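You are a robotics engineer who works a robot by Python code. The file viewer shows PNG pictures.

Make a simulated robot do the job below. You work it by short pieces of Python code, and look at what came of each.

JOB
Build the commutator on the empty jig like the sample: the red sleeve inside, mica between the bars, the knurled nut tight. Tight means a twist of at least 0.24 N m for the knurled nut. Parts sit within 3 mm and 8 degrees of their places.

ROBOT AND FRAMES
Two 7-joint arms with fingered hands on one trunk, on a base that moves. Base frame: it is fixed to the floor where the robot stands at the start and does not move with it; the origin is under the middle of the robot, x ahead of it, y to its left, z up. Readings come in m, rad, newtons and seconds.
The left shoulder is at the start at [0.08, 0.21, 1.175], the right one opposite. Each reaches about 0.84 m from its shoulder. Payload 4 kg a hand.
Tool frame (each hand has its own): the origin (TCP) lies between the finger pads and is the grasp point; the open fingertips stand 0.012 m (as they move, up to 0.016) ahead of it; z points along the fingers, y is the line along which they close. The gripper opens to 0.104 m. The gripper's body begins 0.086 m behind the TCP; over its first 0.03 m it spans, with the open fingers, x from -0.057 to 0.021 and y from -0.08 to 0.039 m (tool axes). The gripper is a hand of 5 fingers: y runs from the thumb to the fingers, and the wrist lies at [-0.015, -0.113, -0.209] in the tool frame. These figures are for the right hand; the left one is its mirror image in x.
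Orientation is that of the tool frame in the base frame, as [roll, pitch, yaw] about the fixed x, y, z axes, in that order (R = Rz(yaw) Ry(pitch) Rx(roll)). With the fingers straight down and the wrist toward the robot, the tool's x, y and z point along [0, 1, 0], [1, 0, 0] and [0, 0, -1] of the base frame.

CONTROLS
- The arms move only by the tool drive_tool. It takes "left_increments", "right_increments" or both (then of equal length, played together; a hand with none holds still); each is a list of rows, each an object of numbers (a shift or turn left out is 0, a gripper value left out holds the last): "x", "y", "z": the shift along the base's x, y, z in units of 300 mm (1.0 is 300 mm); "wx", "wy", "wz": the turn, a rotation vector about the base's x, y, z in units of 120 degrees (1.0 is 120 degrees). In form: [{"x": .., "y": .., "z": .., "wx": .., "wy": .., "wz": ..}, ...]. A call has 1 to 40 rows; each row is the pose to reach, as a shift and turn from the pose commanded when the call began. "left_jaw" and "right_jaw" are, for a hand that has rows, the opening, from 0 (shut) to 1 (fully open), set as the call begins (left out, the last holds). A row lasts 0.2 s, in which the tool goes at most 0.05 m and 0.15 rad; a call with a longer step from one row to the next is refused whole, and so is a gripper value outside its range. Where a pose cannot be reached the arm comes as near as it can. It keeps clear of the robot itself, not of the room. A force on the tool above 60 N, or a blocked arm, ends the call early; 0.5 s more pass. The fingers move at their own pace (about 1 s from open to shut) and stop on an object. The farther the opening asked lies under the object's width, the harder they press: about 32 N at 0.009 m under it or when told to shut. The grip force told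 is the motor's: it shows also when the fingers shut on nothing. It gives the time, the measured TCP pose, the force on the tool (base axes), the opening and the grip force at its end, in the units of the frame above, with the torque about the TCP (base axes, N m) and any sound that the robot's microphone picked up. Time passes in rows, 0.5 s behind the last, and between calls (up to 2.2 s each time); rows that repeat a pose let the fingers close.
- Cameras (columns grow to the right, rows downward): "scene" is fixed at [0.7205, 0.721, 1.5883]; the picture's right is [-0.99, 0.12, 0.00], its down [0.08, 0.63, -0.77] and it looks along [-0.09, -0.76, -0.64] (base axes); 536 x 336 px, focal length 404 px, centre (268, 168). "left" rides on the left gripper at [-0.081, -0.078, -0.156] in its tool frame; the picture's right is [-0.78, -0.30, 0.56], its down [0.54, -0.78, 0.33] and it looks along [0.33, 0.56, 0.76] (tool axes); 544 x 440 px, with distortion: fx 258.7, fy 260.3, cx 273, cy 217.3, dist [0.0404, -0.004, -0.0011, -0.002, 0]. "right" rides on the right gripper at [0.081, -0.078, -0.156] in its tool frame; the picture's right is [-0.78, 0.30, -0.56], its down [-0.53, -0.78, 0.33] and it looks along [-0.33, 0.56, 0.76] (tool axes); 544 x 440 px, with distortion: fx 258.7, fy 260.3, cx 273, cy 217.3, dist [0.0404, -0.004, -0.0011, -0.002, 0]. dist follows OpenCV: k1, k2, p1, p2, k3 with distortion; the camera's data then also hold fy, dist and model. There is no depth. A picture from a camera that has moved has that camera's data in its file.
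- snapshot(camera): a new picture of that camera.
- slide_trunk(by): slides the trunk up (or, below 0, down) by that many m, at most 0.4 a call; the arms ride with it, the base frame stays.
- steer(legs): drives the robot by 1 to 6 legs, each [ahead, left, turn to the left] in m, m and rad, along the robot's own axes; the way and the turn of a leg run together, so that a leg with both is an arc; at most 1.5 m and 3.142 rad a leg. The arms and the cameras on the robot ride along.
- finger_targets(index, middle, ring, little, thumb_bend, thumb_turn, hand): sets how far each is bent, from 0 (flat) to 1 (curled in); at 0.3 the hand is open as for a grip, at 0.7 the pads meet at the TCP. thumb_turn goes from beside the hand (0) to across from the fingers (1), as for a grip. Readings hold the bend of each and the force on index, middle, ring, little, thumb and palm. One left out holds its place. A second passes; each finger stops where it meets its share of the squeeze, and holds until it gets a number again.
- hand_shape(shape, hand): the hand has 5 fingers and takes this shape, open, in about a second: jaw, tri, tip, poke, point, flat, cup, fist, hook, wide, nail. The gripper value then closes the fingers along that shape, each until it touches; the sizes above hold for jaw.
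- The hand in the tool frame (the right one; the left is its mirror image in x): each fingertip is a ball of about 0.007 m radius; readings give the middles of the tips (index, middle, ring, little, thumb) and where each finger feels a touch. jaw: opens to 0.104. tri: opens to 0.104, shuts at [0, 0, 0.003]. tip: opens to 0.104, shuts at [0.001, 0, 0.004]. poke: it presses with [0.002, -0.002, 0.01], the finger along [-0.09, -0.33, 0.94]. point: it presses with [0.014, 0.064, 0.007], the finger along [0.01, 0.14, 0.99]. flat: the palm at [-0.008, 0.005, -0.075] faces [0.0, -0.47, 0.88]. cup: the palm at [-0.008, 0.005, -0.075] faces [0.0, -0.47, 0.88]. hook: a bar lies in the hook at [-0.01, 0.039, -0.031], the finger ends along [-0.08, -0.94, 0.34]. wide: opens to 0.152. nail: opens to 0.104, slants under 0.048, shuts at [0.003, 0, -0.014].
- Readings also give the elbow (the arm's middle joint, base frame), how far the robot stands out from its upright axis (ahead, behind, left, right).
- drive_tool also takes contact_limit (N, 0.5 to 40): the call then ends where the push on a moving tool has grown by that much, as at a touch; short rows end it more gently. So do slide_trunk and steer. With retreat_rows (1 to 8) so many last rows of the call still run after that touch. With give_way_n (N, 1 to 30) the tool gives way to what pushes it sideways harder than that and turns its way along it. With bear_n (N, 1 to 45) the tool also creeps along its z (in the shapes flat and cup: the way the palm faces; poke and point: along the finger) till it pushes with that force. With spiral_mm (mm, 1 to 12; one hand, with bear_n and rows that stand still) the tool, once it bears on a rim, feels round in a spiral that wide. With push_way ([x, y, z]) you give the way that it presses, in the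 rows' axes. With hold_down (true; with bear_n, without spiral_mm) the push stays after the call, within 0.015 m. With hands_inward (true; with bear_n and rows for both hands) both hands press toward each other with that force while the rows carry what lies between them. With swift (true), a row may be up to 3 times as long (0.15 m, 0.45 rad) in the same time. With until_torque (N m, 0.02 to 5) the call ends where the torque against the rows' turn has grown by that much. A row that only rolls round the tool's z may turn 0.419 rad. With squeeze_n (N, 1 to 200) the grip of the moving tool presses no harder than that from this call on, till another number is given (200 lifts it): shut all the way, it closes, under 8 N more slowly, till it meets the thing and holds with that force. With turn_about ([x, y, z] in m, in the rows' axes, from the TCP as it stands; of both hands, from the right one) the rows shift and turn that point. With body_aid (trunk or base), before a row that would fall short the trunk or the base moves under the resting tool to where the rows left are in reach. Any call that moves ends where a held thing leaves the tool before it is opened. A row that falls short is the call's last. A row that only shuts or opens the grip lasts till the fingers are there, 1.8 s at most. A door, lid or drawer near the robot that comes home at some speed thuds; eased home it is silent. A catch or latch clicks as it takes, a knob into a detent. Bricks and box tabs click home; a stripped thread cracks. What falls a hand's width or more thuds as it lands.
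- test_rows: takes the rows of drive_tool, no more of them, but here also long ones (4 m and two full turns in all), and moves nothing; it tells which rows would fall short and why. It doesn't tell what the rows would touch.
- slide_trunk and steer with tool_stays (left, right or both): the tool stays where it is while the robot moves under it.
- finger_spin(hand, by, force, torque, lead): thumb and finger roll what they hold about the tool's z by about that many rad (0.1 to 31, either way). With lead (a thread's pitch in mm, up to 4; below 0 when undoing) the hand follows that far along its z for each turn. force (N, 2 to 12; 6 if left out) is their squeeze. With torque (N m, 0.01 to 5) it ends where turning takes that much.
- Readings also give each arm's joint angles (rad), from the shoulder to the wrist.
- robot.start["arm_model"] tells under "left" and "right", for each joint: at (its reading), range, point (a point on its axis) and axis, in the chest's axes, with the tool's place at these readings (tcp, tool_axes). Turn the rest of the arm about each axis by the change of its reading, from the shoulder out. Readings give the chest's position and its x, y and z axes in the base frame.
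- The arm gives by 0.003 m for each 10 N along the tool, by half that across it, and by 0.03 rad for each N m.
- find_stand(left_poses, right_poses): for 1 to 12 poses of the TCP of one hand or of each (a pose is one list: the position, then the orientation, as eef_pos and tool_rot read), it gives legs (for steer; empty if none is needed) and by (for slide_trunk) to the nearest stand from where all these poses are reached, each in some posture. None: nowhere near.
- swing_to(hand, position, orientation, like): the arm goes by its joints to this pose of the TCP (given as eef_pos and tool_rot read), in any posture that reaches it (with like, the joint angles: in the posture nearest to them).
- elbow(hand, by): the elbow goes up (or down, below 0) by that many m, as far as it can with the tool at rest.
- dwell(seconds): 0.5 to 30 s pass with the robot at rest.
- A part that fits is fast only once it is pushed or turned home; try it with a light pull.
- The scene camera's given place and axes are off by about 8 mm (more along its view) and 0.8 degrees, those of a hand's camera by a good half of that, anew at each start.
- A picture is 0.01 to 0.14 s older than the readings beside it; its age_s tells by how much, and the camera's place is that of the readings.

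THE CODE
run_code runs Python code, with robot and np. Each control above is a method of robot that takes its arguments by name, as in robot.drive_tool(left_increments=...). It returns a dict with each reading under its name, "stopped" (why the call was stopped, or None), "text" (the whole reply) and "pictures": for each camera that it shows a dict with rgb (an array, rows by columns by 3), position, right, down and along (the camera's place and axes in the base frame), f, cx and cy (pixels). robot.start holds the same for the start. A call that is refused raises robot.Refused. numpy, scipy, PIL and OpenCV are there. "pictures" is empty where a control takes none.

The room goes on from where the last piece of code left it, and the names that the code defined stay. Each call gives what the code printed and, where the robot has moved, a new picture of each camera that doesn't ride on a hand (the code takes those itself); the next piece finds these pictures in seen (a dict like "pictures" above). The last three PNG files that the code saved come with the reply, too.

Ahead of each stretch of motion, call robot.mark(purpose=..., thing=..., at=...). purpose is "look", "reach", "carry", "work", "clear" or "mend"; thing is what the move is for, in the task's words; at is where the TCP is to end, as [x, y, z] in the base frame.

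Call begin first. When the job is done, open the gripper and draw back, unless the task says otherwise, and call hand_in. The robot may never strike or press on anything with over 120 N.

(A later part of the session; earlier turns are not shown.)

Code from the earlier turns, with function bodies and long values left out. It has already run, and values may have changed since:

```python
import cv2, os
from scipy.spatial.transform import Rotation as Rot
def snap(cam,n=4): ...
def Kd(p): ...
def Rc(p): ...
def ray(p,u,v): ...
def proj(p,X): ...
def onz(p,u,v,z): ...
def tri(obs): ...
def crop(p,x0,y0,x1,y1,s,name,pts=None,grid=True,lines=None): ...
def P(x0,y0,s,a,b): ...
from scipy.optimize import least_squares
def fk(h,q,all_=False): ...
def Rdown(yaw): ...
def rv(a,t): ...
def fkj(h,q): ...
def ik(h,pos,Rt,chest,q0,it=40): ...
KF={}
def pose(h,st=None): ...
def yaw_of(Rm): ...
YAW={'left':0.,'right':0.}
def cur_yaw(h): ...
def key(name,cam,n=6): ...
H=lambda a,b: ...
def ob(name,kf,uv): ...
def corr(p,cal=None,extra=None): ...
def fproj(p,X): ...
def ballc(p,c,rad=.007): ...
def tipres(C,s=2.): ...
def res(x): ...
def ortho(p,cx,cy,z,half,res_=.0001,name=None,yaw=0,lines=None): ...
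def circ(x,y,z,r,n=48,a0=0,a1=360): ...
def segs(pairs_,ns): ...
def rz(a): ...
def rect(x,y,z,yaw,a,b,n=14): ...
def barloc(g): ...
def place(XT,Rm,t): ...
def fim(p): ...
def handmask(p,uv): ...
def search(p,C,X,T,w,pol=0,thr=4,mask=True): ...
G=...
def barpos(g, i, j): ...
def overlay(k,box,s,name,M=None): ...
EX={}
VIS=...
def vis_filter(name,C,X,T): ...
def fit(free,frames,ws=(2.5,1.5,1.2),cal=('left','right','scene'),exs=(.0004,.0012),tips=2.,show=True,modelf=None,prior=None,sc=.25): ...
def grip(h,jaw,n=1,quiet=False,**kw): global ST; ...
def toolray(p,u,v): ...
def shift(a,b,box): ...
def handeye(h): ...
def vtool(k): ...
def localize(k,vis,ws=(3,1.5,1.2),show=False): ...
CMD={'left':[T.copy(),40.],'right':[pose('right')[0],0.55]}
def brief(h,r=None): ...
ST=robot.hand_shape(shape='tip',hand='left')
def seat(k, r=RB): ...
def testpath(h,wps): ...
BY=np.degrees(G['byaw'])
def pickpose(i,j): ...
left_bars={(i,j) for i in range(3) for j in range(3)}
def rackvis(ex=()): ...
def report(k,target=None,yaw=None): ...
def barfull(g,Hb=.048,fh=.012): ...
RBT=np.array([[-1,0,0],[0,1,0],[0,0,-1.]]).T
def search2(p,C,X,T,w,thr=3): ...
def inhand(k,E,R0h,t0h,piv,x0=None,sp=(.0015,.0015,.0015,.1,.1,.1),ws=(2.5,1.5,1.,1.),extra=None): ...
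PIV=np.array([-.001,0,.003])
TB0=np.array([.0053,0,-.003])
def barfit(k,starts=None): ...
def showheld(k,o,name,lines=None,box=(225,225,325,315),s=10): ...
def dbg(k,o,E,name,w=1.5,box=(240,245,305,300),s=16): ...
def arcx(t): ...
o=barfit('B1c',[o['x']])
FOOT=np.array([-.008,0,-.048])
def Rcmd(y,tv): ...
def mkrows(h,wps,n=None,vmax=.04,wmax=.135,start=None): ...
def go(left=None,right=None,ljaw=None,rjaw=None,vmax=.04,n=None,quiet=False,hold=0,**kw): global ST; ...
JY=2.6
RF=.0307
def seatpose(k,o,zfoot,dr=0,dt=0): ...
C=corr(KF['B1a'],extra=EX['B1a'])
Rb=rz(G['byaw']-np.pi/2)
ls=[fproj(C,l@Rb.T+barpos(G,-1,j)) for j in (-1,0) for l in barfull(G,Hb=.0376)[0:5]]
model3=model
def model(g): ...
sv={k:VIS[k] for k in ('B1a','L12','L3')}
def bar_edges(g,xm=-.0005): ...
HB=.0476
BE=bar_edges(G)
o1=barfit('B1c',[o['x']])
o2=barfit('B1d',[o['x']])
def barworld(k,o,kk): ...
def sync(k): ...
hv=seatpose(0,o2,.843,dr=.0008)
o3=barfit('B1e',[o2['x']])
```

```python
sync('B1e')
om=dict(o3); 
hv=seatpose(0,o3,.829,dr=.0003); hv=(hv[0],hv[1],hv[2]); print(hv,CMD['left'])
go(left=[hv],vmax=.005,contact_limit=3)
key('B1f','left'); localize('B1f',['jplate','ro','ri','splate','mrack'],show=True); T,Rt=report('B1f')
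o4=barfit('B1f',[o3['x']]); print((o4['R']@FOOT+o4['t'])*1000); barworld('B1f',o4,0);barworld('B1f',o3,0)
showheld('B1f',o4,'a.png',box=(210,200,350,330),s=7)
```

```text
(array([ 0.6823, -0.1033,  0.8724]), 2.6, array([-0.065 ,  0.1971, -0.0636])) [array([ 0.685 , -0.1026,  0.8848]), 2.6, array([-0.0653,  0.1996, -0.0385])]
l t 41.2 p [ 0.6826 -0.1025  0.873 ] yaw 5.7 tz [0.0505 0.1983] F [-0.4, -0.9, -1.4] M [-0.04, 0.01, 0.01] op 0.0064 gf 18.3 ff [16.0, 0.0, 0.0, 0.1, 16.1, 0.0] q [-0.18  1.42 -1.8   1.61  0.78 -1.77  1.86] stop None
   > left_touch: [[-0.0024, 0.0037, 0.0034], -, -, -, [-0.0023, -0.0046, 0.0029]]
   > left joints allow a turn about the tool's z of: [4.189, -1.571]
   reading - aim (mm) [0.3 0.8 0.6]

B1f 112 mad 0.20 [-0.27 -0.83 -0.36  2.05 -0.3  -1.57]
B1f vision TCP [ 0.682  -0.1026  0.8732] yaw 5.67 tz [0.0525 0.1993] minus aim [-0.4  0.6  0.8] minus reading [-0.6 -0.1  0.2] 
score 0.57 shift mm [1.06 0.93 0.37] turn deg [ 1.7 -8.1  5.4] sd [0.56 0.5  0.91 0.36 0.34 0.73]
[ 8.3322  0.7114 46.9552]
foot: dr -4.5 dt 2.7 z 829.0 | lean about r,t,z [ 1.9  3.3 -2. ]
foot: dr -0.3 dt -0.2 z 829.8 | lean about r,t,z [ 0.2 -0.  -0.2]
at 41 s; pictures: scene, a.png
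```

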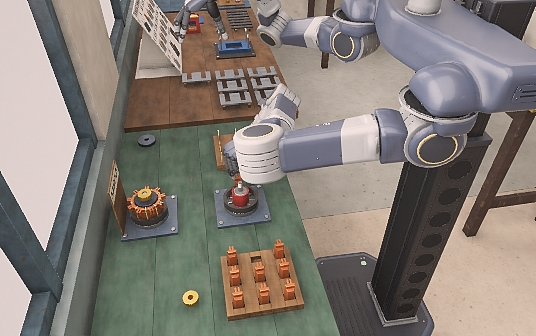

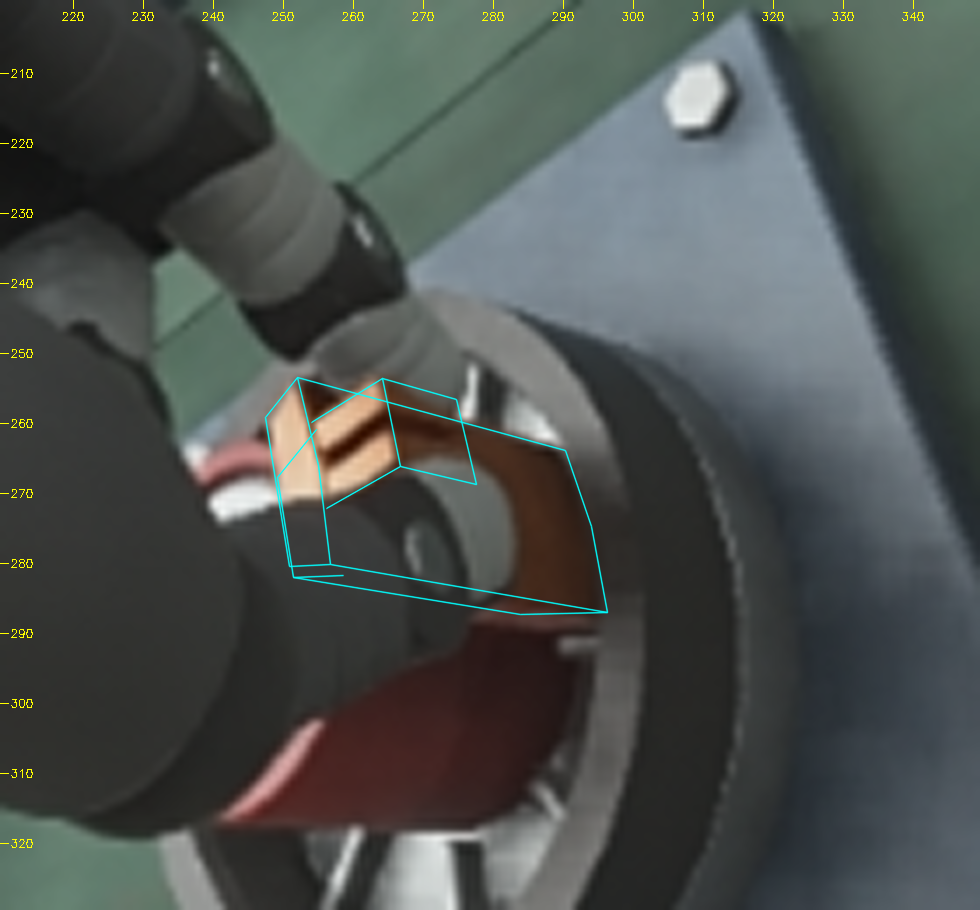

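```python
c=CMD['left']
go(left=[(c[0]+[0,-.0002,-.0105],c[1],c[2])],vmax=.003,contact_limit=2.5)
key('B1g','left'); localize('B1g',['jplate','ro','ri','splate','mrack']); T,Rt=report('B1g'); barworld('B1g',o3,0)
showheld('B1g',o3,'a.png',box=(210,200,350,330),s=7)
```

```text
l t 42.7 p [ 0.6811 -0.1039  0.8672] yaw 5.7 tz [0.0487 0.198 ] F [0.2, -1.0, 0.2] M [0.04, 0.01, 0.01] op 0.0059 gf 18.2 ff [16.3, 0.1, 0.0, 0.0, 16.2, 0.1] q [-0.18  1.4  -1.8   1.6   0.77 -1.76  1.86] stop stopped in row 5 (left hand): the force on the tool changed by as much as was asked; the commanded pose now lies on the row's line, as far along as the tool got
   > left_touch: [[-0.0022, 0.0044, 0.0038], -, -, -, [-0.0017, -0.0061, 0.0031]]
   > left joints allow a turn about the tool's z of: [4.189, -1.571]
   > stopped in row 5 (left hand): the force on the tool changed by as much as was asked; the commanded pose now lies on the row's line, as far along as the tool got
   reading - aim (mm) [-1.2 -0.4  5.3]
B1g vision TCP [ 0.6817 -0.1037  0.8664] yaw 5.67 tz [0.0515 0.1999] minus aim [-0.7 -0.2  4.5] minus reading [ 0.6  0.2 -0.8] 
foot: dr 0.7 dt -0.6 z 823.0 | lean about r,t,z [ 0.1 -0.  -0.2]
at 43 s; pictures: scene, a.png
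```

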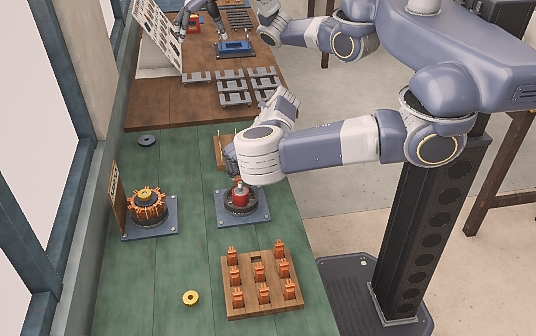

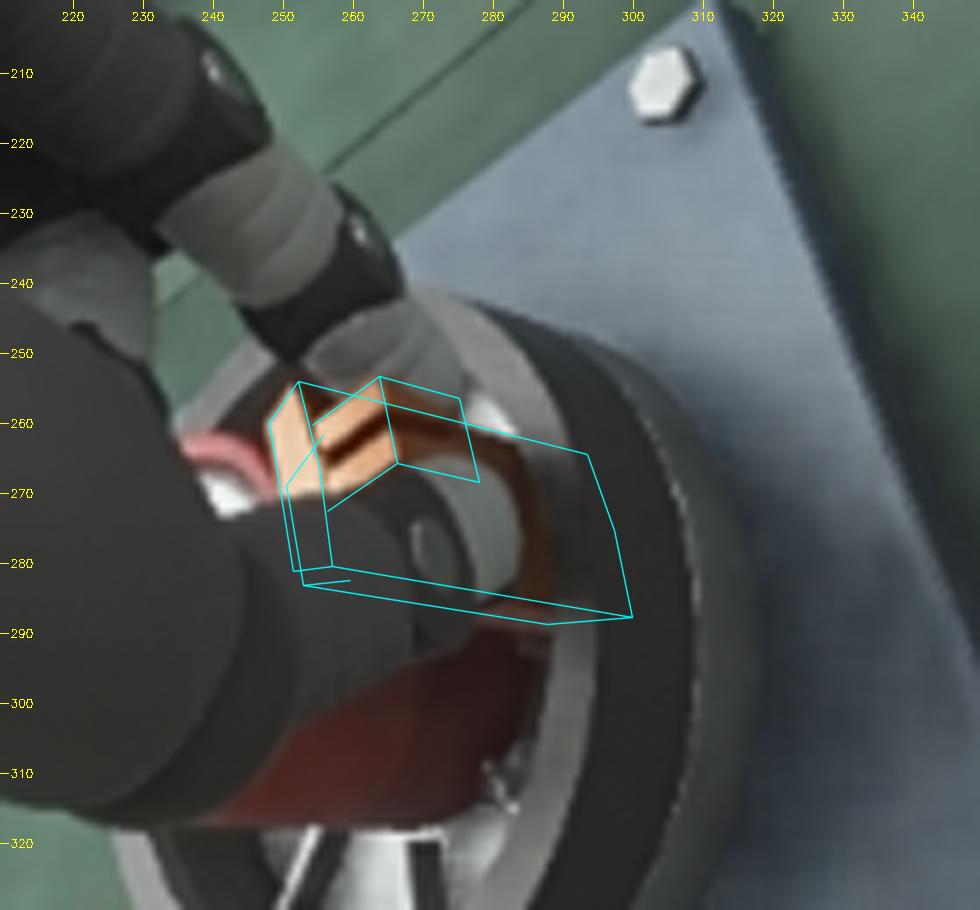

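```python
def mkrows(h,wps,n=None,vmax=.04,wmax=.14,start=None,dec=2.5):
    from scipy.interpolate import PchipInterpolator
    p0,y0,t0=start or CMD[h]
    pts=np.array([np.r_[p0,y0,t0]]+[np.r_[w[0],w[1],w[2] if len(w)>2 else np.zeros(3)] for w in wps]); dP=np.diff(pts,axis=0)
    vm=np.array([w[3] if len(w)>3 else vmax for w in wps])
    seg=np.maximum(np.linalg.norm(dP[:,:3],axis=1)/vm,np.hypot(np.radians(dP[:,3]),np.linalg.norm(dP[:,4:],axis=1))/wmax)+1e-6
    s=np.r_[0,np.cumsum(seg)]
    f=PchipInterpolator(s,pts) if len(pts)>2 else (lambda t:pts[0]+(pts[1]-pts[0])*t/s[-1])
    N=n or max(1,int(np.ceil(s[-1]))+(s[-1]>1)+(s[-1]>3)); R0_=Rcmd(y0,t0)
    while True:
        u=np.arange(1,N+1)/N; a=min(.4,1.2/N); b=min(.6,dec/N); L=1-a/2-b/2
        g=np.where(u<a,u*u/(2*a),np.where(u>1-b,L-(1-u)**2/(2*b),u-a/2))/L
        Q=np.array([f(min(t,1)*s[-1]) for t in g]); D=np.diff(np.vstack([pts[0],Q]),axis=0)
        Rs=Rot.from_matrix([R0_]+[Rcmd(q[3],q[4:]) for q in Q])
        if np.linalg.norm(D[:,:3],axis=1).max()<.048 and (Rs[1:]*Rs[:-1].inv()).magnitude().max()<.148: break
        N+=1
    rows=[]; prev=np.zeros(3)
    for i,q in enumerate(Q):
        w=(Rs[i+1]*Rs[0].inv()).as_rotvec(); an=np.linalg.norm(w)
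        if an>2:
            w2=w*(an-2*np.pi)/an
            if np.linalg.norm(w2-prev)<np.linalg.norm(w-prev): w=w2
        prev=w; w=w/np.radians(120); d=(q[:3]-p0)/.3
        rows.append(dict(x=float(d[0]),y=float(d[1]),z=float(d[2]),wx=float(w[0]),wy=float(w[1]),wz=float(w[2])))
    return rows
def go(left=None,right=None,ljaw=None,rjaw=None,vmax=.04,n=None,quiet=False,hold=0,pre=0,check=False,**kw):
    global ST
    W={h:w for h,w in (('left',left),('right',right)) if w is not None}
    N=max(len(mkrows(h,w,n=n,vmax=vmax)) for h,w in W.items())
    a={h+'_increments':mkrows(h,w,n=N,vmax=vmax) for h,w in W.items()}
    a={k:[dict(x=0.)]*pre+v+[v[-1]]*hold for k,v in a.items()}
    if check:
        tx=robot.test_rows(**a)['text']
        if not tx.startswith('every row'): raise RuntimeError(tx)
    if ljaw is not None: a['left_jaw']=ljaw
    if rjaw is not None: a['right_jaw']=rjaw
    old={h:[np.array(c,float).copy() if i!=1 else c for i,c in enumerate(CMD[h])] for h in W}
    ST=robot.drive_tool(**a,**kw)
    for h,w in W.items():
        YAW[h]=w[-1][1]
        CMD[h]=[np.array(w[-1][0],float),float(w[-1][1]),np.array(w[-1][2],float) if len(w[-1])>2 else np.zeros(3)]
        if not quiet or ST['stopped']: brief(h); print('   reading - aim (mm)',np.round((pose(h)[0]-CMD[h][0])*1000,1))
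    return ST
def brief(h,r=None):
    r=r or ST
    p,Rm=pose(h,r)
    print(h[0],'t',r['t'],'p',p,'yaw %.1f'%cur_yaw(h),'F',r.get(h+'_mean force',r[h+'_ft_force']),'op',r[h+'_opening'],'ff',r[h+'_finger forces'],'q',np.round(r[h+'_joint angles'],1),'stop',(r['stopped'] or '')[:90])
    known=set(robot.start.keys())|{'left_mean force','right_mean force'}
    for l in r['text'].split('\n'):
        if l.split(':')[0] not in known and 'joints allow' not in l and not l.startswith('stopped in row'): print('   >',l)
def jigbar(k,g):
    a=np.radians(JY+40*k-90); x=g.get('jb%d'%k,np.zeros(6)); Rs=rz(a)
    return Rs@cv2.Rodrigues(np.array(x[3:],float))[0],np.array([g['jx'],g['jy'],g['sbz']])+Rs@(np.array([g['sbr'],0,0])+x[:3])
BT=barloc(G); BT=(BT[0][:-9],BT[1][:-9]); BTs=barloc(G)
JB={}
def seatfit(frames,k,sp=(.0015,.0015,.001,.04),show=True,E=None):
    """top face of the bar in seat k: shift along r, t, z and turn about z"""
    Rs,t0=jigbar(k,{kk:G[kk] for kk in ('jx','jy','sbz','sbr')}); Cs=[corr(KF[f],extra=EX.get(f)) for f in frames]; E=E or BT
    def tf(x): return Rs@rz(x[3]),t0+Rs@x[:3]
    best=None
    for x in [np.r_[a,b,0,0] for a in (-.001,.001) for b in (-.001,.001)]:
        for w in (2.,1.2,1.):
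            Rh,th=tf(x); ob_=[search(KF[f],C,E[0]@Rh.T+th,E[1]@Rh.T,w,1,mask=False) for f,C in zip(frames,Cs)]
            ob_=[(ok&~tipmask(KF[f],q),n,q) for f,(ok,n,q) in zip(frames,ob_)]
            def fn(x,raw=False):
                Rh,th=tf(x); e=np.concatenate([((fproj(C,E[0][ok]@Rh.T+th)-q[ok])*n[ok]).sum(1) for C,(ok,n,q) in zip(Cs,ob_) if ok.any()]+[np.zeros(0)])
                if raw: return e
                e=e/.3; return np.r_[np.sign(e)*np.sqrt(np.log1p(e*e))*.7,x/np.array(sp)]
            x=least_squares(fn,x,x_scale=[.001]*3+[.03],max_nfev=10).x
        sc=np.exp(-(fn(x,True)/.4)**2).sum()
        if best is None or sc>best[0]: best=(sc,x)
    sc,x=best; JB[k]=x
    if show: print('seat',k,'top: dr %.1f dt %.1f dz %.1f turn %.1f'%(*(x[:3]*1000),np.degrees(x[3])),'n %.0f'%sc)
    return tf(x)
def tipmask(p,uv):
    if p['cam']=='scene': return np.zeros(len(uv),bool)
    poly=np.array([(0,255),(160,155),(215,160),(250,205),(272,238),(272,253),(240,255),(243,275),(262,276),(280,272),(288,285),(283,305),(235,332),(160,315),(90,440),(0,440)],np.float32)
    if p['cam']=='right': poly[:,0]=536-poly[:,0]; poly[:,1]+=0; poly[poly[:,0]>530,0]=544
    return np.array([cv2.pointPolygonTest(poly,(float(a),float(b)),False)>0 for a,b in uv])
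CMD['left'][0]=vtool('B1g')[0]+[0,0,-.0005]
c=CMD['left']; robot.mark(purpose='clear',thing='bar',at=(c[0]+[0,.03,.06]).round(4).tolist())
go(left=[(c[0]+[0,0,.02],c[1],c[2],.015),(c[0]+[0,.03,.06],JY,np.zeros(3))],ljaw=.26,pre=2,vmax=.035)
key('B1h','left'); localize('B1h',['jplate','ro','ri','splate','mrack','stud']); report('B1h')
Rh,th=seatfit(['B1h'],0); C=corr(KF['B1h'],extra=EX['B1h'])
crop(KF['B1h'],230,190,400,340,6,'a.png',lines=[fproj(C,l@Rh.T+th) for l in barfull(G)[:1]+barfull(G)[5:7]])
```

```text
l t 45.7 p [ 0.6817 -0.0706  0.9251] yaw 2.5 F [-0.1, -0.5, 0.4] op 0.0289 ff [0.0, 0.0, 0.0, 0.0, 0.0, 0.1] q [ 0.1  1.5 -1.7  1.9  0.8 -1.7  1.8] stop 
   reading - aim (mm) [ 0.   3.1 -0.8]
B1h vision TCP [ 0.6818 -0.0728  0.9257] yaw 2.50 tz [ 0.0027 -0.0009] minus aim [ 0.1  0.9 -0.2] minus reading [ 0.1 -2.2  0.6] 
seat 0 top: dr -0.9 dt -0.1 dz 0.1 turn 2.5 n 24
at 46 s; pictures: scene, a.png
```

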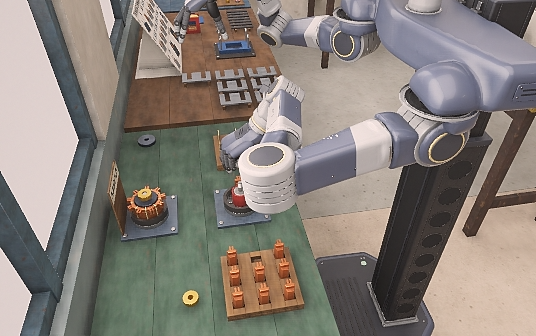

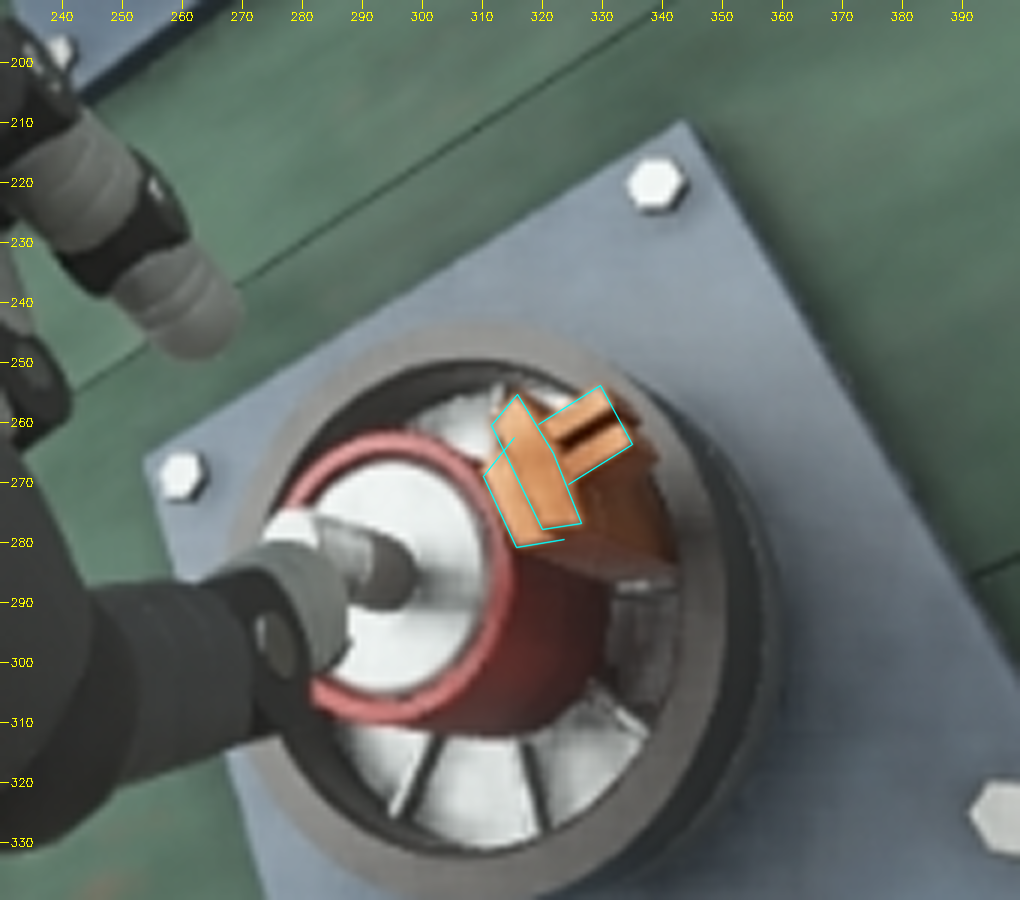

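```python
XN=np.r_[-.0002,0,-.0018,np.radians([3.7,-10.,3.3])]
Z3=np.zeros(3); cnt=[0]
def look(h,vis,tag):
    cnt[0]+=1; k='%s%d'%(tag,cnt[0]); key(k,h); localize(k,vis); return k
JV=['jplate','ro','ri','splate','mrack','brack']
def reach_bar(b,first=[],pre=0):
    pp=pickpose(*b); c=CMD['left']
    robot.mark(purpose='reach',thing='bar',at=pp.round(4).tolist())
    st=first[-1][0] if first else c[0]; d=pp-st; y0=c[1]
    w=first+[(np.r_[(st+d*.3)[:2],.925],y0+(BY-y0)*.45,Z3),(np.r_[(st+d*.92)[:2],.90],BY,Z3),(pp+[0,0,.016],BY,Z3),(pp,BY,Z3,.012)]
    go(left=w,ljaw=.26,pre=pre,vmax=.04,check=True,quiet=True)
    k=look('left',rackvis([b]),'p'); T,_=report(k,pp)
    return k,T-pp
def grab_bar(b,k,e):
    pp=pickpose(*b)
    if np.abs(e).max()>.004: raise RuntimeError('far off')
    if abs(e[0])>.0012 or abs(e[1])>.001 or abs(e[2])>.0015:
        go(left=[(CMD['left'][0]-e*.8,BY)],ljaw=0,hold=7,squeeze_n=18)
    else: grip('left',0,squeeze_n=18)
    if not(.003<ST['left_opening']<.011 and ST['left_finger forces'][0]>4): raise RuntimeError('no hold')
    left_bars.discard(b)
def lift_bar(b,kk,xn=None):
    xn=XN if xn is None else xn
    pp=CMD['left'][0]; s,y=seat(kk); robot.mark(purpose='carry',thing='bar',at=(s+[0,0,.867]).round(4).tolist())
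    go(left=[(pp+[0,0,.016],BY,Z3,.01),(np.r_[pp[0]*.7+s[0]*.3,pp[1]-.035,.925],BY+np.clip(40*kk,-12,12),-xn[3:])],vmax=.03)
    cnt[0]+=1; k='h%d'%cnt[0]; key(k,'left'); o=barfit(k,[xn]); print('foot',(o['R']@FOOT+o['t'])*1000); return k,o
k,e=reach_bar((2,0)); grab_bar((2,0),k,e)
kh,o=lift_bar((2,0),1); dbg(kh,o,BE,'a.png')
```

```text
p1 vision TCP [0.7179 0.1258 0.8542] yaw 2.50 tz [ 0.0026 -0.0021] minus aim [0.8 1.1 0.7] minus reading [-0.7 -0.  -0.8] minus target [0.8 1.1 0.7]
l t 50.5 p [0.7181 0.1237 0.853 ] yaw 2.5 F [0.04, 0.0, 0.22] op 0.0035 ff [16.5, 0.0, 0.1, 0.0, 16.3, 0.0] q [ 0.9  1.4 -2.   2.   0.6 -1.2  1.5] stop 
   > left_touch: [[-0.0012, 0.003, 0.0041], -, -, -, [-0.0006, -0.007, 0.0023]]
   reading - aim (mm) [ 1.6 -0.1  0. ]
l t 52.2 p [0.715  0.0887 0.9252] yaw 17.5 F [-0.1, 0.2, -1.1] op 0.004 ff [17.3, 0.1, 0.0, 0.0, 17.4, 0.0] q [ 0.5  1.5 -1.7  2.   0.8 -1.8  1.8] stop 
   > left_touch: [[-0.0005, 0.0025, 0.0038], -, -, -, [0.0001, -0.0073, 0.002]]
   reading - aim (mm) [ 0.  -0.1  0.2]
score 0.72 shift mm [ 0.46 -1.52 -0.82] turn deg [ 1.1 -7.9  3.6] sd [0.52 0.46 0.85 0.31 0.3  0.79]
foot [ 7.8542 -1.6437 45.7428]
0 [-0.6 -0.6 -0.6 -0.5] 35
1 [-0.1  0.2  0.2 -0.  -0.3 -0.4] 42
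2 [0.2 0.1] 65
3 [ 0.3  0.1  0.2  0.2 -0.1] 37
4 [ 0.   0.   0.1  0.2 -0.1 -0.1] 60
5 [ 0.1  0.1 -0.2 -0.3 -0.1  0. ] 51
6 [-0.1 -0.2] 28
7 [-0.1 -0.2] 27
8 [ 0.1  0.2 -0.1 -0.   0.1 -0.2 -0.2 -0.1 -0.3] 27
9 [0.  0.2 0.2 0. ] 24
10 [-0.1  0.1 -0.2 -0.1] 37
11 [-0.4  0.1 -0.   0.2] 28
12 [0.5 0.5 0.3 0.3] 18
13 [0.4 0.5 0.7 0.8 0.2 0.3] 24
14 [-0.2 -0.3 -0.6 -0.7 -0.8 -0.7] 26
at 52 s; pictures: scene, a.png
```

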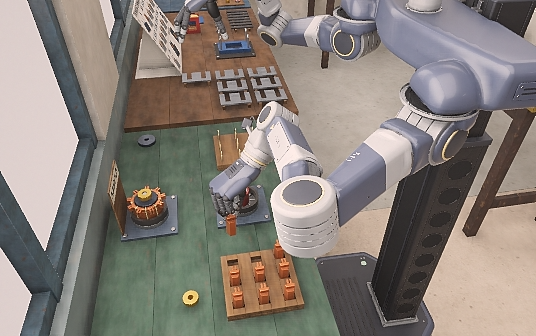

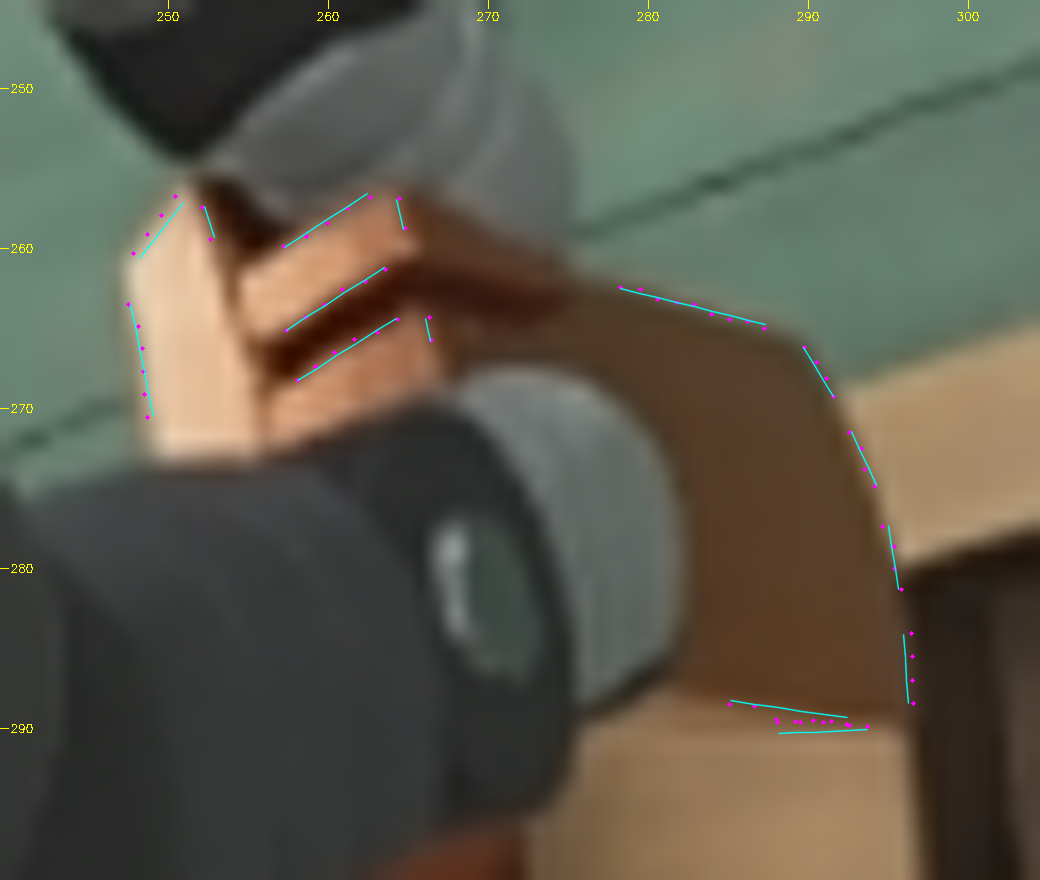

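```python
def held_update(k,o,verbose=True):
    """refit near the earlier hang, with a tight prior"""
    x0=o['x']; t,Rm=handeye('left')
    ex=lambda Rh,th:np.r_[(th-o['t'])/.0006,cv2.Rodrigues(Rh@o['R'].T)[0][:,0]/np.radians([1.,2.,1.2])]
    c=[inhand(k,BE,RBT,TB0,PIV,x0+np.r_[0,0,0,0,d,0],extra=ex,ws=(1.5,1,1)) for d in (0,-.03,.03)]
    b=max(c,key=lambda q:q['score'])
    if verbose: print('score %.2f'%b['score'],'turn',np.round(np.degrees(b['x'][3:]),1),'foot',np.round((b['R']@FOOT+b['t'])*1000,1))
    return b
def carry_bar(kk,o,cross=True):
    c=CMD['left']; hv=seatpose(kk,o,.847,dr=.006); up=seatpose(kk,o,.888,dr=.009); d=up[0]-c[0]
    w=[(np.r_[(c[0]+d*.45)[:2],.95],c[1]+(up[1]-c[1])*.45,up[2]),(np.r_[(c[0]+d*.9)[:2],.948],c[1]+(up[1]-c[1])*.93,up[2]),(up[0]+[0,0,-.008],up[1],up[2]),hv+(.018,)]
    go(left=w,vmax=.04,check=True,quiet=True); brief('left')
    k=look('left',JV,'c'); report(k); o2=held_update(k,o); barworld(k,o2,kk)
    return k,o2
def lower_bar(kk,k,o):
    h='left'; e=vtool(k)[0]-CMD[h][0]; CMD[h][0]=CMD[h][0]+e*.6
    go(left=[seatpose(kk,o,.8425,dr=.0012),seatpose(kk,o,.8305,dr=.0004)],vmax=.005,contact_limit=3,quiet=True)
    k=look('left',JV,'d'); report(k); f,w=barworld(k,o,kk)
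    return k,f
def seat_bar(kk,k,o,f):
    c=CMD['left']; a=np.radians(JY+40*kk-90); d=rz(a)@[RF+.0003-f[0],-f[1],0]*.9; dz=.8200-f[2]
    go(left=[(c[0]+d+[0,0,-.002],c[1],c[2]),(c[0]+d+[0,0,dz],c[1],c[2])],vmax=.003,contact_limit=2.5,quiet=True)
    k=look('left',JV,'e'); f,w=barworld(k,o,kk); CMD['left'][0]=vtool(k)[0]+[0,0,-.0005]
    return k,f
kc,o2=carry_bar(1,o); showheld(kc,o2,'a.png',box=(210,200,350,330),s=7); dbg(kc,o2,BE,'b.png')
```

```text
l t 55.1 p [ 0.7161 -0.0949  0.8911] yaw 45.9 F [0.9, 0.7, -1.8] op 0.004 ff [16.9, 0.0, 0.0, 0.0, 16.9, 0.0] q [-0.3  1.6 -2.   1.2  1.4 -1.7  2.3] stop 
   > left_touch: [[-0.0009, 0.0032, 0.004], -, -, -, [-0.0009, -0.0064, 0.0027]]
c3 vision TCP [ 0.7162 -0.0945  0.8911] yaw 46.04 tz [-0.0779  0.1124] minus aim [ 0.5  0.9 -0.2] minus reading [0.1 0.4 0. ] 
score 0.66 turn [ 1.3 -7.5  3.1] foot [ 7.8 -1.8 46. ]
foot: dr 5.8 dt 1.0 z 846.5 | lean about r,t,z [0.1 0.3 0.4]
0 [-0.1 -0.2 -0.1] 32
1 [ 0.2  0.1  0.6  0.3  0.2 -0. ] 28
2 [0.7 0.6] 51
3 [-0.9 -0.3  0.3  0.4  0. ] 20
4 [-0.1 -0.1 -0.   0.1  0.2  0. ] 40
5 [ 0.3  0.1 -0.1  0.   0.   0.3] 37
6 [-0.1  0.1] 28
7 [-0.1  0.2] 21
8 [ 0.2  0.1  0.8  0.9  0.4  0.5  0.  -0.5] 24
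9 [ 0.5 -0.  -0.2 -0.3] 35
10 [-0.5 -0.4 -0.6 -0.2] 41
11 [-0.  -0.1 -0.1  0.4] 8
12 [0.3 0.2 0.3 0.7] 31
13 [ 1.1 -0.3 -0.1  0.2] 24
14 [0.4 0.3 0.3 0.1 0.1 0. ] 32
at 55 s; pictures: scene, a.png, b.png
```

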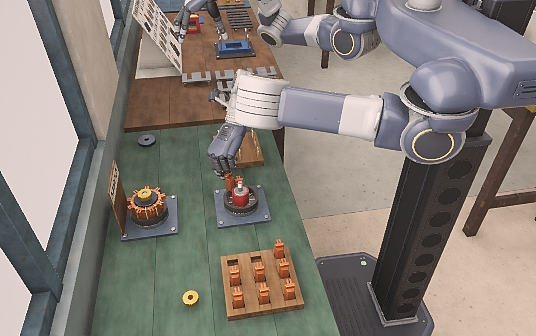

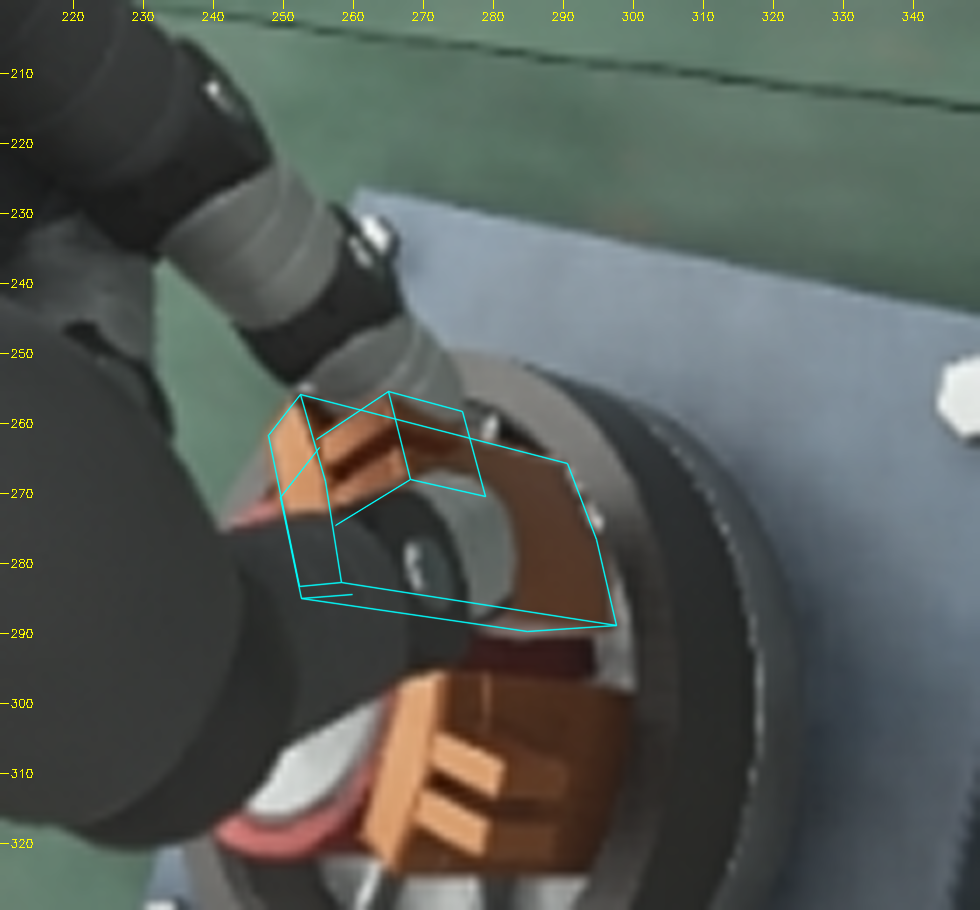

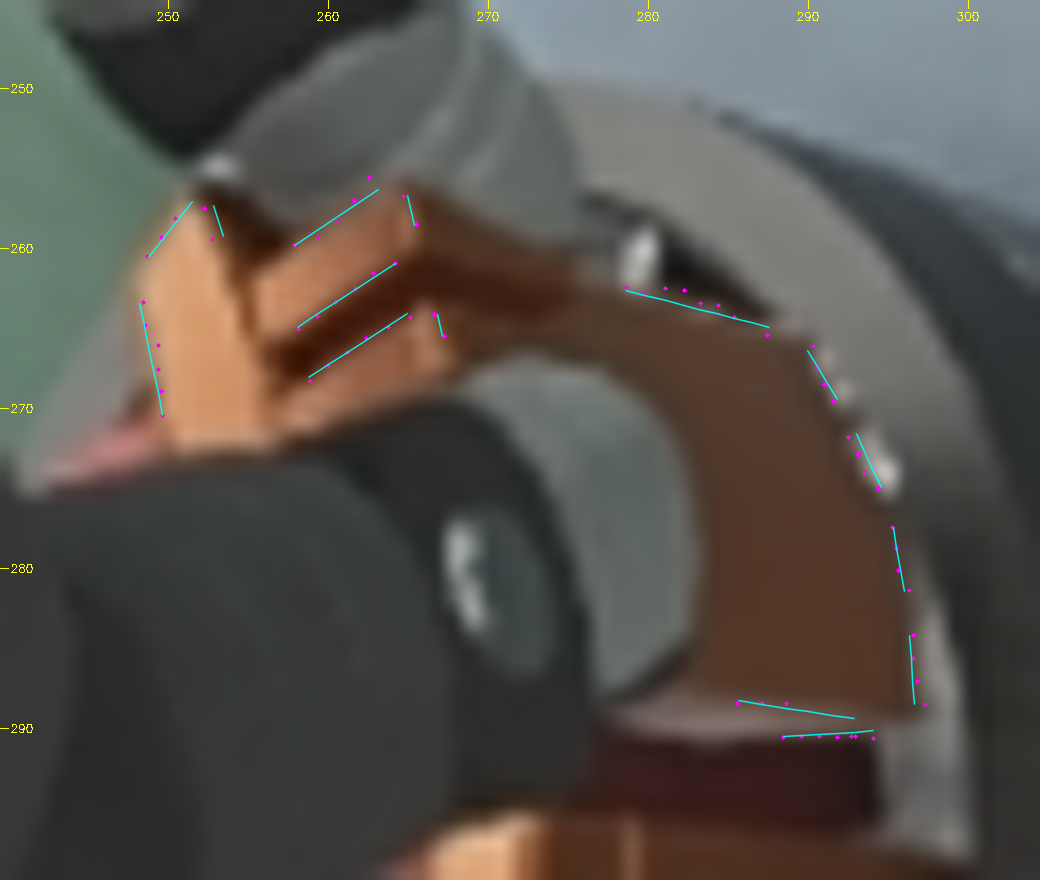

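```python
kd,f=lower_bar(1,kc,o2)
assert f[2]<.834
ke,f=seat_bar(1,kd,o2,f)
showheld(ke,o2,'a.png',box=(210,200,350,340),s=7)
```

```text
d4 vision TCP [ 0.7121 -0.0912  0.8755] yaw 45.50 tz [-0.0694  0.1048] minus aim [ 0.4 -0.2  0.4] minus reading [ 2.  -0.1  0. ] 
foot: dr 1.1 dt 0.3 z 830.8 | lean about r,t,z [ 0.1 -0.4 -0.1]
l t 58.5 p [ 0.7107 -0.0913  0.8675] yaw 45.5 F [0.3, 0.2, -0.2] op 0.0041 ff [17.3, 0.0, 0.1, 0.1, 17.2, 0.0] q [-0.3  1.6 -2.   1.2  1.4 -1.7  2.3] stop stopped in row 6 (left hand): the force on the tool changed by as much as was asked; the c
   > left_touch: [[-0.0011, 0.0034, 0.0037], -, -, -, [-0.0008, -0.0063, 0.0022]]
   reading - aim (mm) [-0.3 -0.6  3.2]
foot: dr 0.1 dt 0.1 z 822.6 | lean about r,t,z [ 0.  -0.4 -0.1]
at 58 s; pictures: scene, a.png
```

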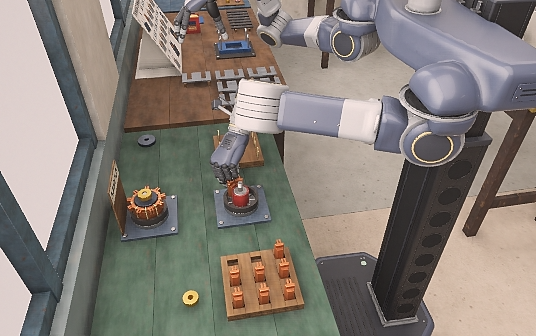

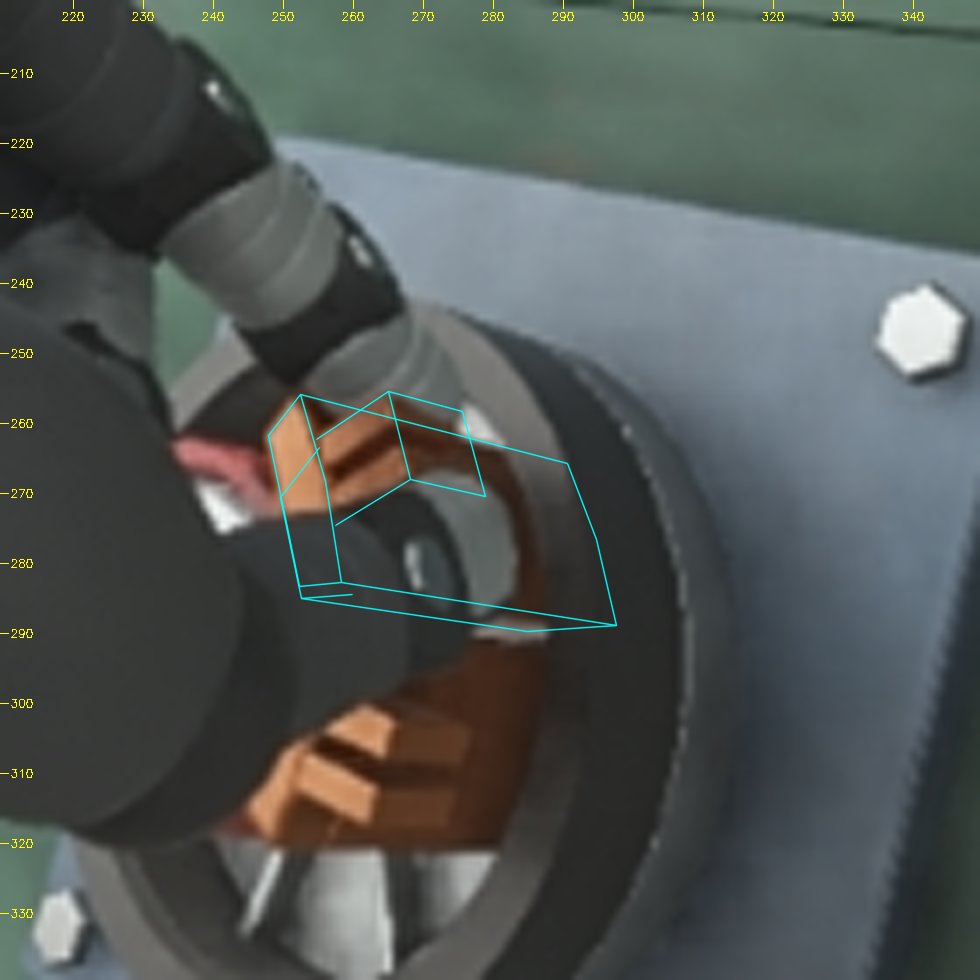

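```python
def reach_bar(b,release=True):
    pp=pickpose(*b); c=CMD['left']
    robot.mark(purpose='reach',thing='bar',at=pp.round(4).tolist())
    st=c[0]; d=pp-st; y0=c[1]
    w=[(c[0]+[0,0,.02],c[1],c[2],.014),(c[0]+[0,0,.045]+d*[.03,.03,0],y0+(BY-y0)*.04,c[2]*.7),(np.r_[(st+d*.4)[:2],.928],y0+(BY-y0)*.5,Z3),(np.r_[(st+d*.93)[:2],.897],BY+(y0-BY)*.02,Z3),(pp+[0,0,.016],BY,Z3),(pp,BY,Z3,.012)]
    go(left=w,ljaw=.24,pre=2,vmax=.04,check=True,quiet=True)
    k=look('left',rackvis([b]),'p'); T,_=report(k,pp)
    # is the bar where it should be?
    X,Tn,_=model(G)['bar%d%d'%b]; C=corr(KF[k],extra=EX[k]); ok,n,q=search(KF[k],C,X[:30],Tn[:30],1.5,1,mask=False)
    good=(np.abs(((fproj(C,X[:30])-q)*n).sum(1))[ok]<.8).sum(); print('bar edge hits',good)
    if good<10: raise RuntimeError('bar not seen in place')
    return k,T-pp
def fetch(b,kk):
    global XN
    k,e=reach_bar(b); grab_bar(b,k,e); kh,o=lift_bar(b,kk); dbg(kh,o,BE,'a.png') if False else showheld(kh,o,'a.png',s=6)
    if o['score']<.55: raise RuntimeError('poor fit')
    kc,o2=carry_bar(kk,o); showheld(kc,o2,'b.png',box=(190,190,370,370),s=5)
    return kc,o2
XN=np.r_[0,-.0005,-.0012,np.radians([2,-8.5,3.3])]
kc,o2=fetch((0,0),2)
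seatfit([kc],1);seatfit([kc],0)
```

```text
p6 vision TCP [0.6069 0.1209 0.8541] yaw 2.51 tz [-0.0023 -0.0065] minus aim [-0.3  1.2  0.6] minus reading [-0.7 -1.1  0.6] minus target [-0.3  1.2  0.6]
bar edge hits 20
l t 64.7 p [0.6071 0.1197 0.8516] yaw 2.6 F [-0.06, -0.2, 0.23] op 0.0077 ff [6.3, 0.1, 0.1, 0.0, 6.5, 0.0] q [ 0.7  1.6 -2.3  2.4  0.3 -1.3  2.1] stop 
   > left_touch: [[-0.001, 0.0043, 0.0037], -, -, -, [0.0003, -0.0061, 0.0027]]
   reading - aim (mm) [-0.4  1.  -1.4]
l t 66.6 p [0.6422 0.0855 0.9259] yaw 17.6 F [-0.8, 0.3, -1.3] op 0.0074 ff [15.9, 0.0, 0.1, 0.0, 15.9, 0.0] q [ 0.4  1.8 -1.9  2.2  1.  -1.7  2.1] stop 
   > left_touch: [[-0.0022, 0.0051, 0.0034], -, -, -, [-0.0016, -0.0053, 0.0017]]
   reading - aim (mm) [-0.8  1.8  0.9]
score 0.75 shift mm [-0.38  0.78 -0.99] turn deg [ 3.9 -9.8  5. ] sd [0.5  0.44 0.8  0.31 0.32 0.7 ]
foot [ 5.6316 -1.2046 45.7714]
l t 69.5 p [ 0.7283 -0.0655  0.8893] yaw 87.0 F [0.3, 0.9, -0.4] op 0.0073 ff [15.2, 0.0, 0.1, 0.1, 15.0, 0.1] q [-0.4  1.6 -2.1  0.8  1.7 -1.9  2.6] stop 
   > left_touch: [[-0.0029, 0.0046, 0.0036], -, -, -, [-0.0025, -0.0048, 0.0028]]
c8 vision TCP [ 0.7296 -0.0657  0.8903] yaw 87.02 tz [-0.1569  0.0821] minus aim [-0.3  0.8 -0.9] minus reading [ 1.3 -0.2  1. ] 
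score 0.55 turn [  4.  -11.8   3.3] foot [ 3.6 -2.  46.2]
foot: dr 7.9 dt 0.2 z 845.3 | lean about r,t,z [ 0.1 -2.4  1.3]
seat 1 top: dr -0.2 dt -0.1 dz 0.1 turn 0.0 n 14
seat 0 top: dr -0.5 dt 0.5 dz 0.4 turn -1.8 n 27
at 70 s; pictures: scene, a.png, b.png
```

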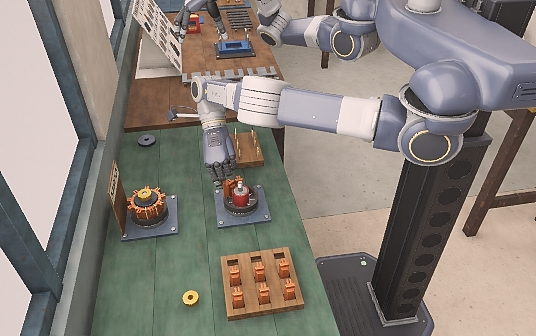

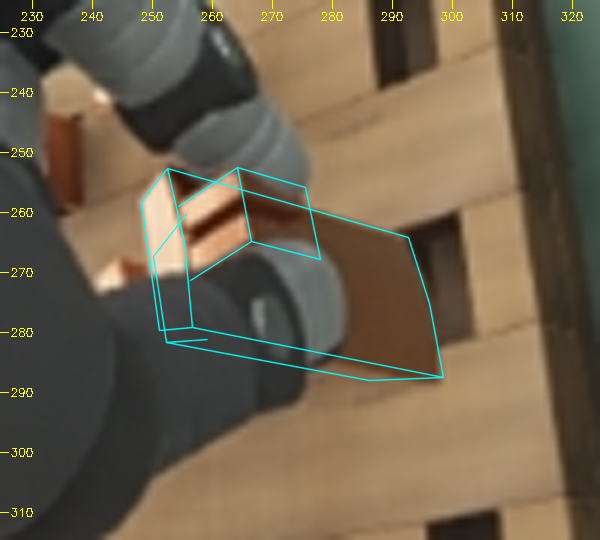

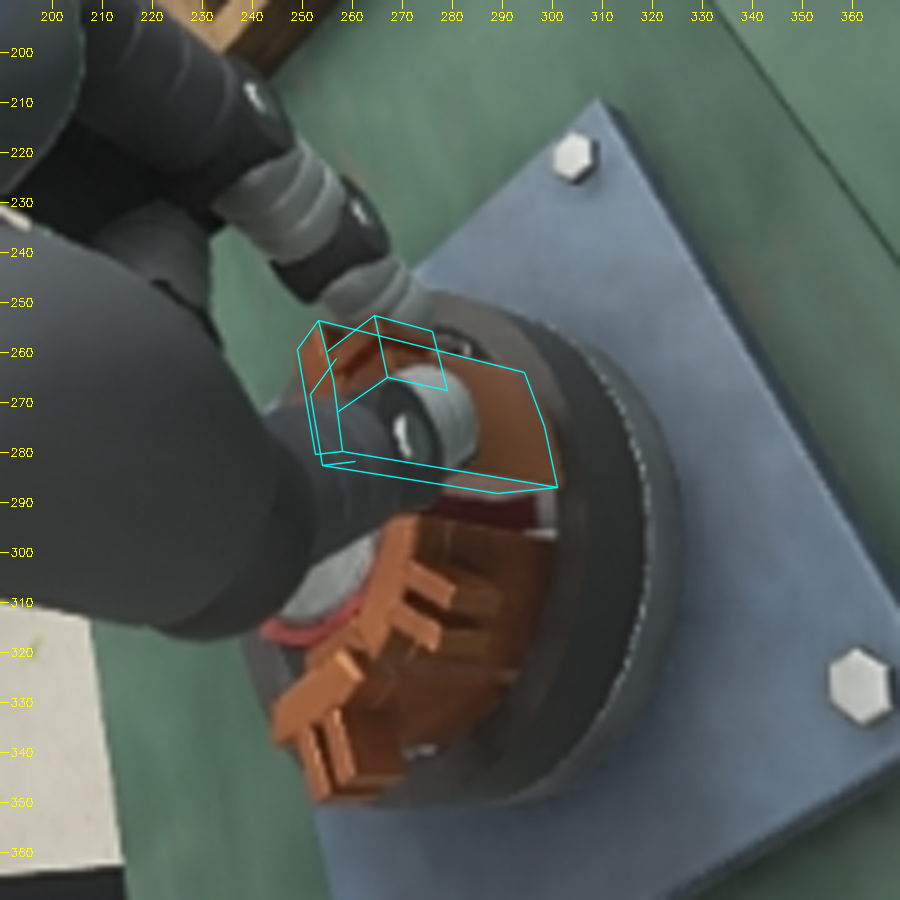

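```python
o3=barfit(kc,[o2['x']]); print((o3['R']@FOOT+o3['t'])*1000); barworld(kc,o3,2); dbg(kc,o2,BE,'a.png')
```

```text
score 0.71 shift mm [-1.22  0.55 -1.11] turn deg [  2.9 -12.3  -2.6] sd [0.49 0.44 0.8  0.34 0.33 0.74]
[ 2.7427 -2.1135 45.9022]
foot: dr 8.8 dt 0.2 z 845.4 | lean about r,t,z [ 1.7 -3.1  7.2]
0 [0.2 0.1 0.  0.3] 11
1 [-0.4 -0.2 -0.4 -0.4  0.1 -0. ] 10
2 [-0.5  0. ] 28
3 [-0.2 -0.7  0.1 -0.2  0.4] 11
4 [-0.4 -0.2 -0.   0.2  0.3  0.3] 18
5 [-0.2  0.2  0.   0.   0.4  1.2] 12
6 [-0.3 -0.4] 10
7 [-1.  -1.1] 11
8 [-0.   0.3  0.   0.   0.1 -0.2 -0.   0.3 -0.2] 13
9 [-0.4 -0.4 -0.3 -0.2] 5
10 [0.1 0.3 0.8 0.4] 8
11 [0.7 1.3 1.1 1.2] 14
12 [0.6] 12
13 [ 1.  -1.2 -1.5] 21
14 [ 0.  -0.  -0.1 -0.  -0.1  0.5] 24
at 70 s; pictures: a.png
```

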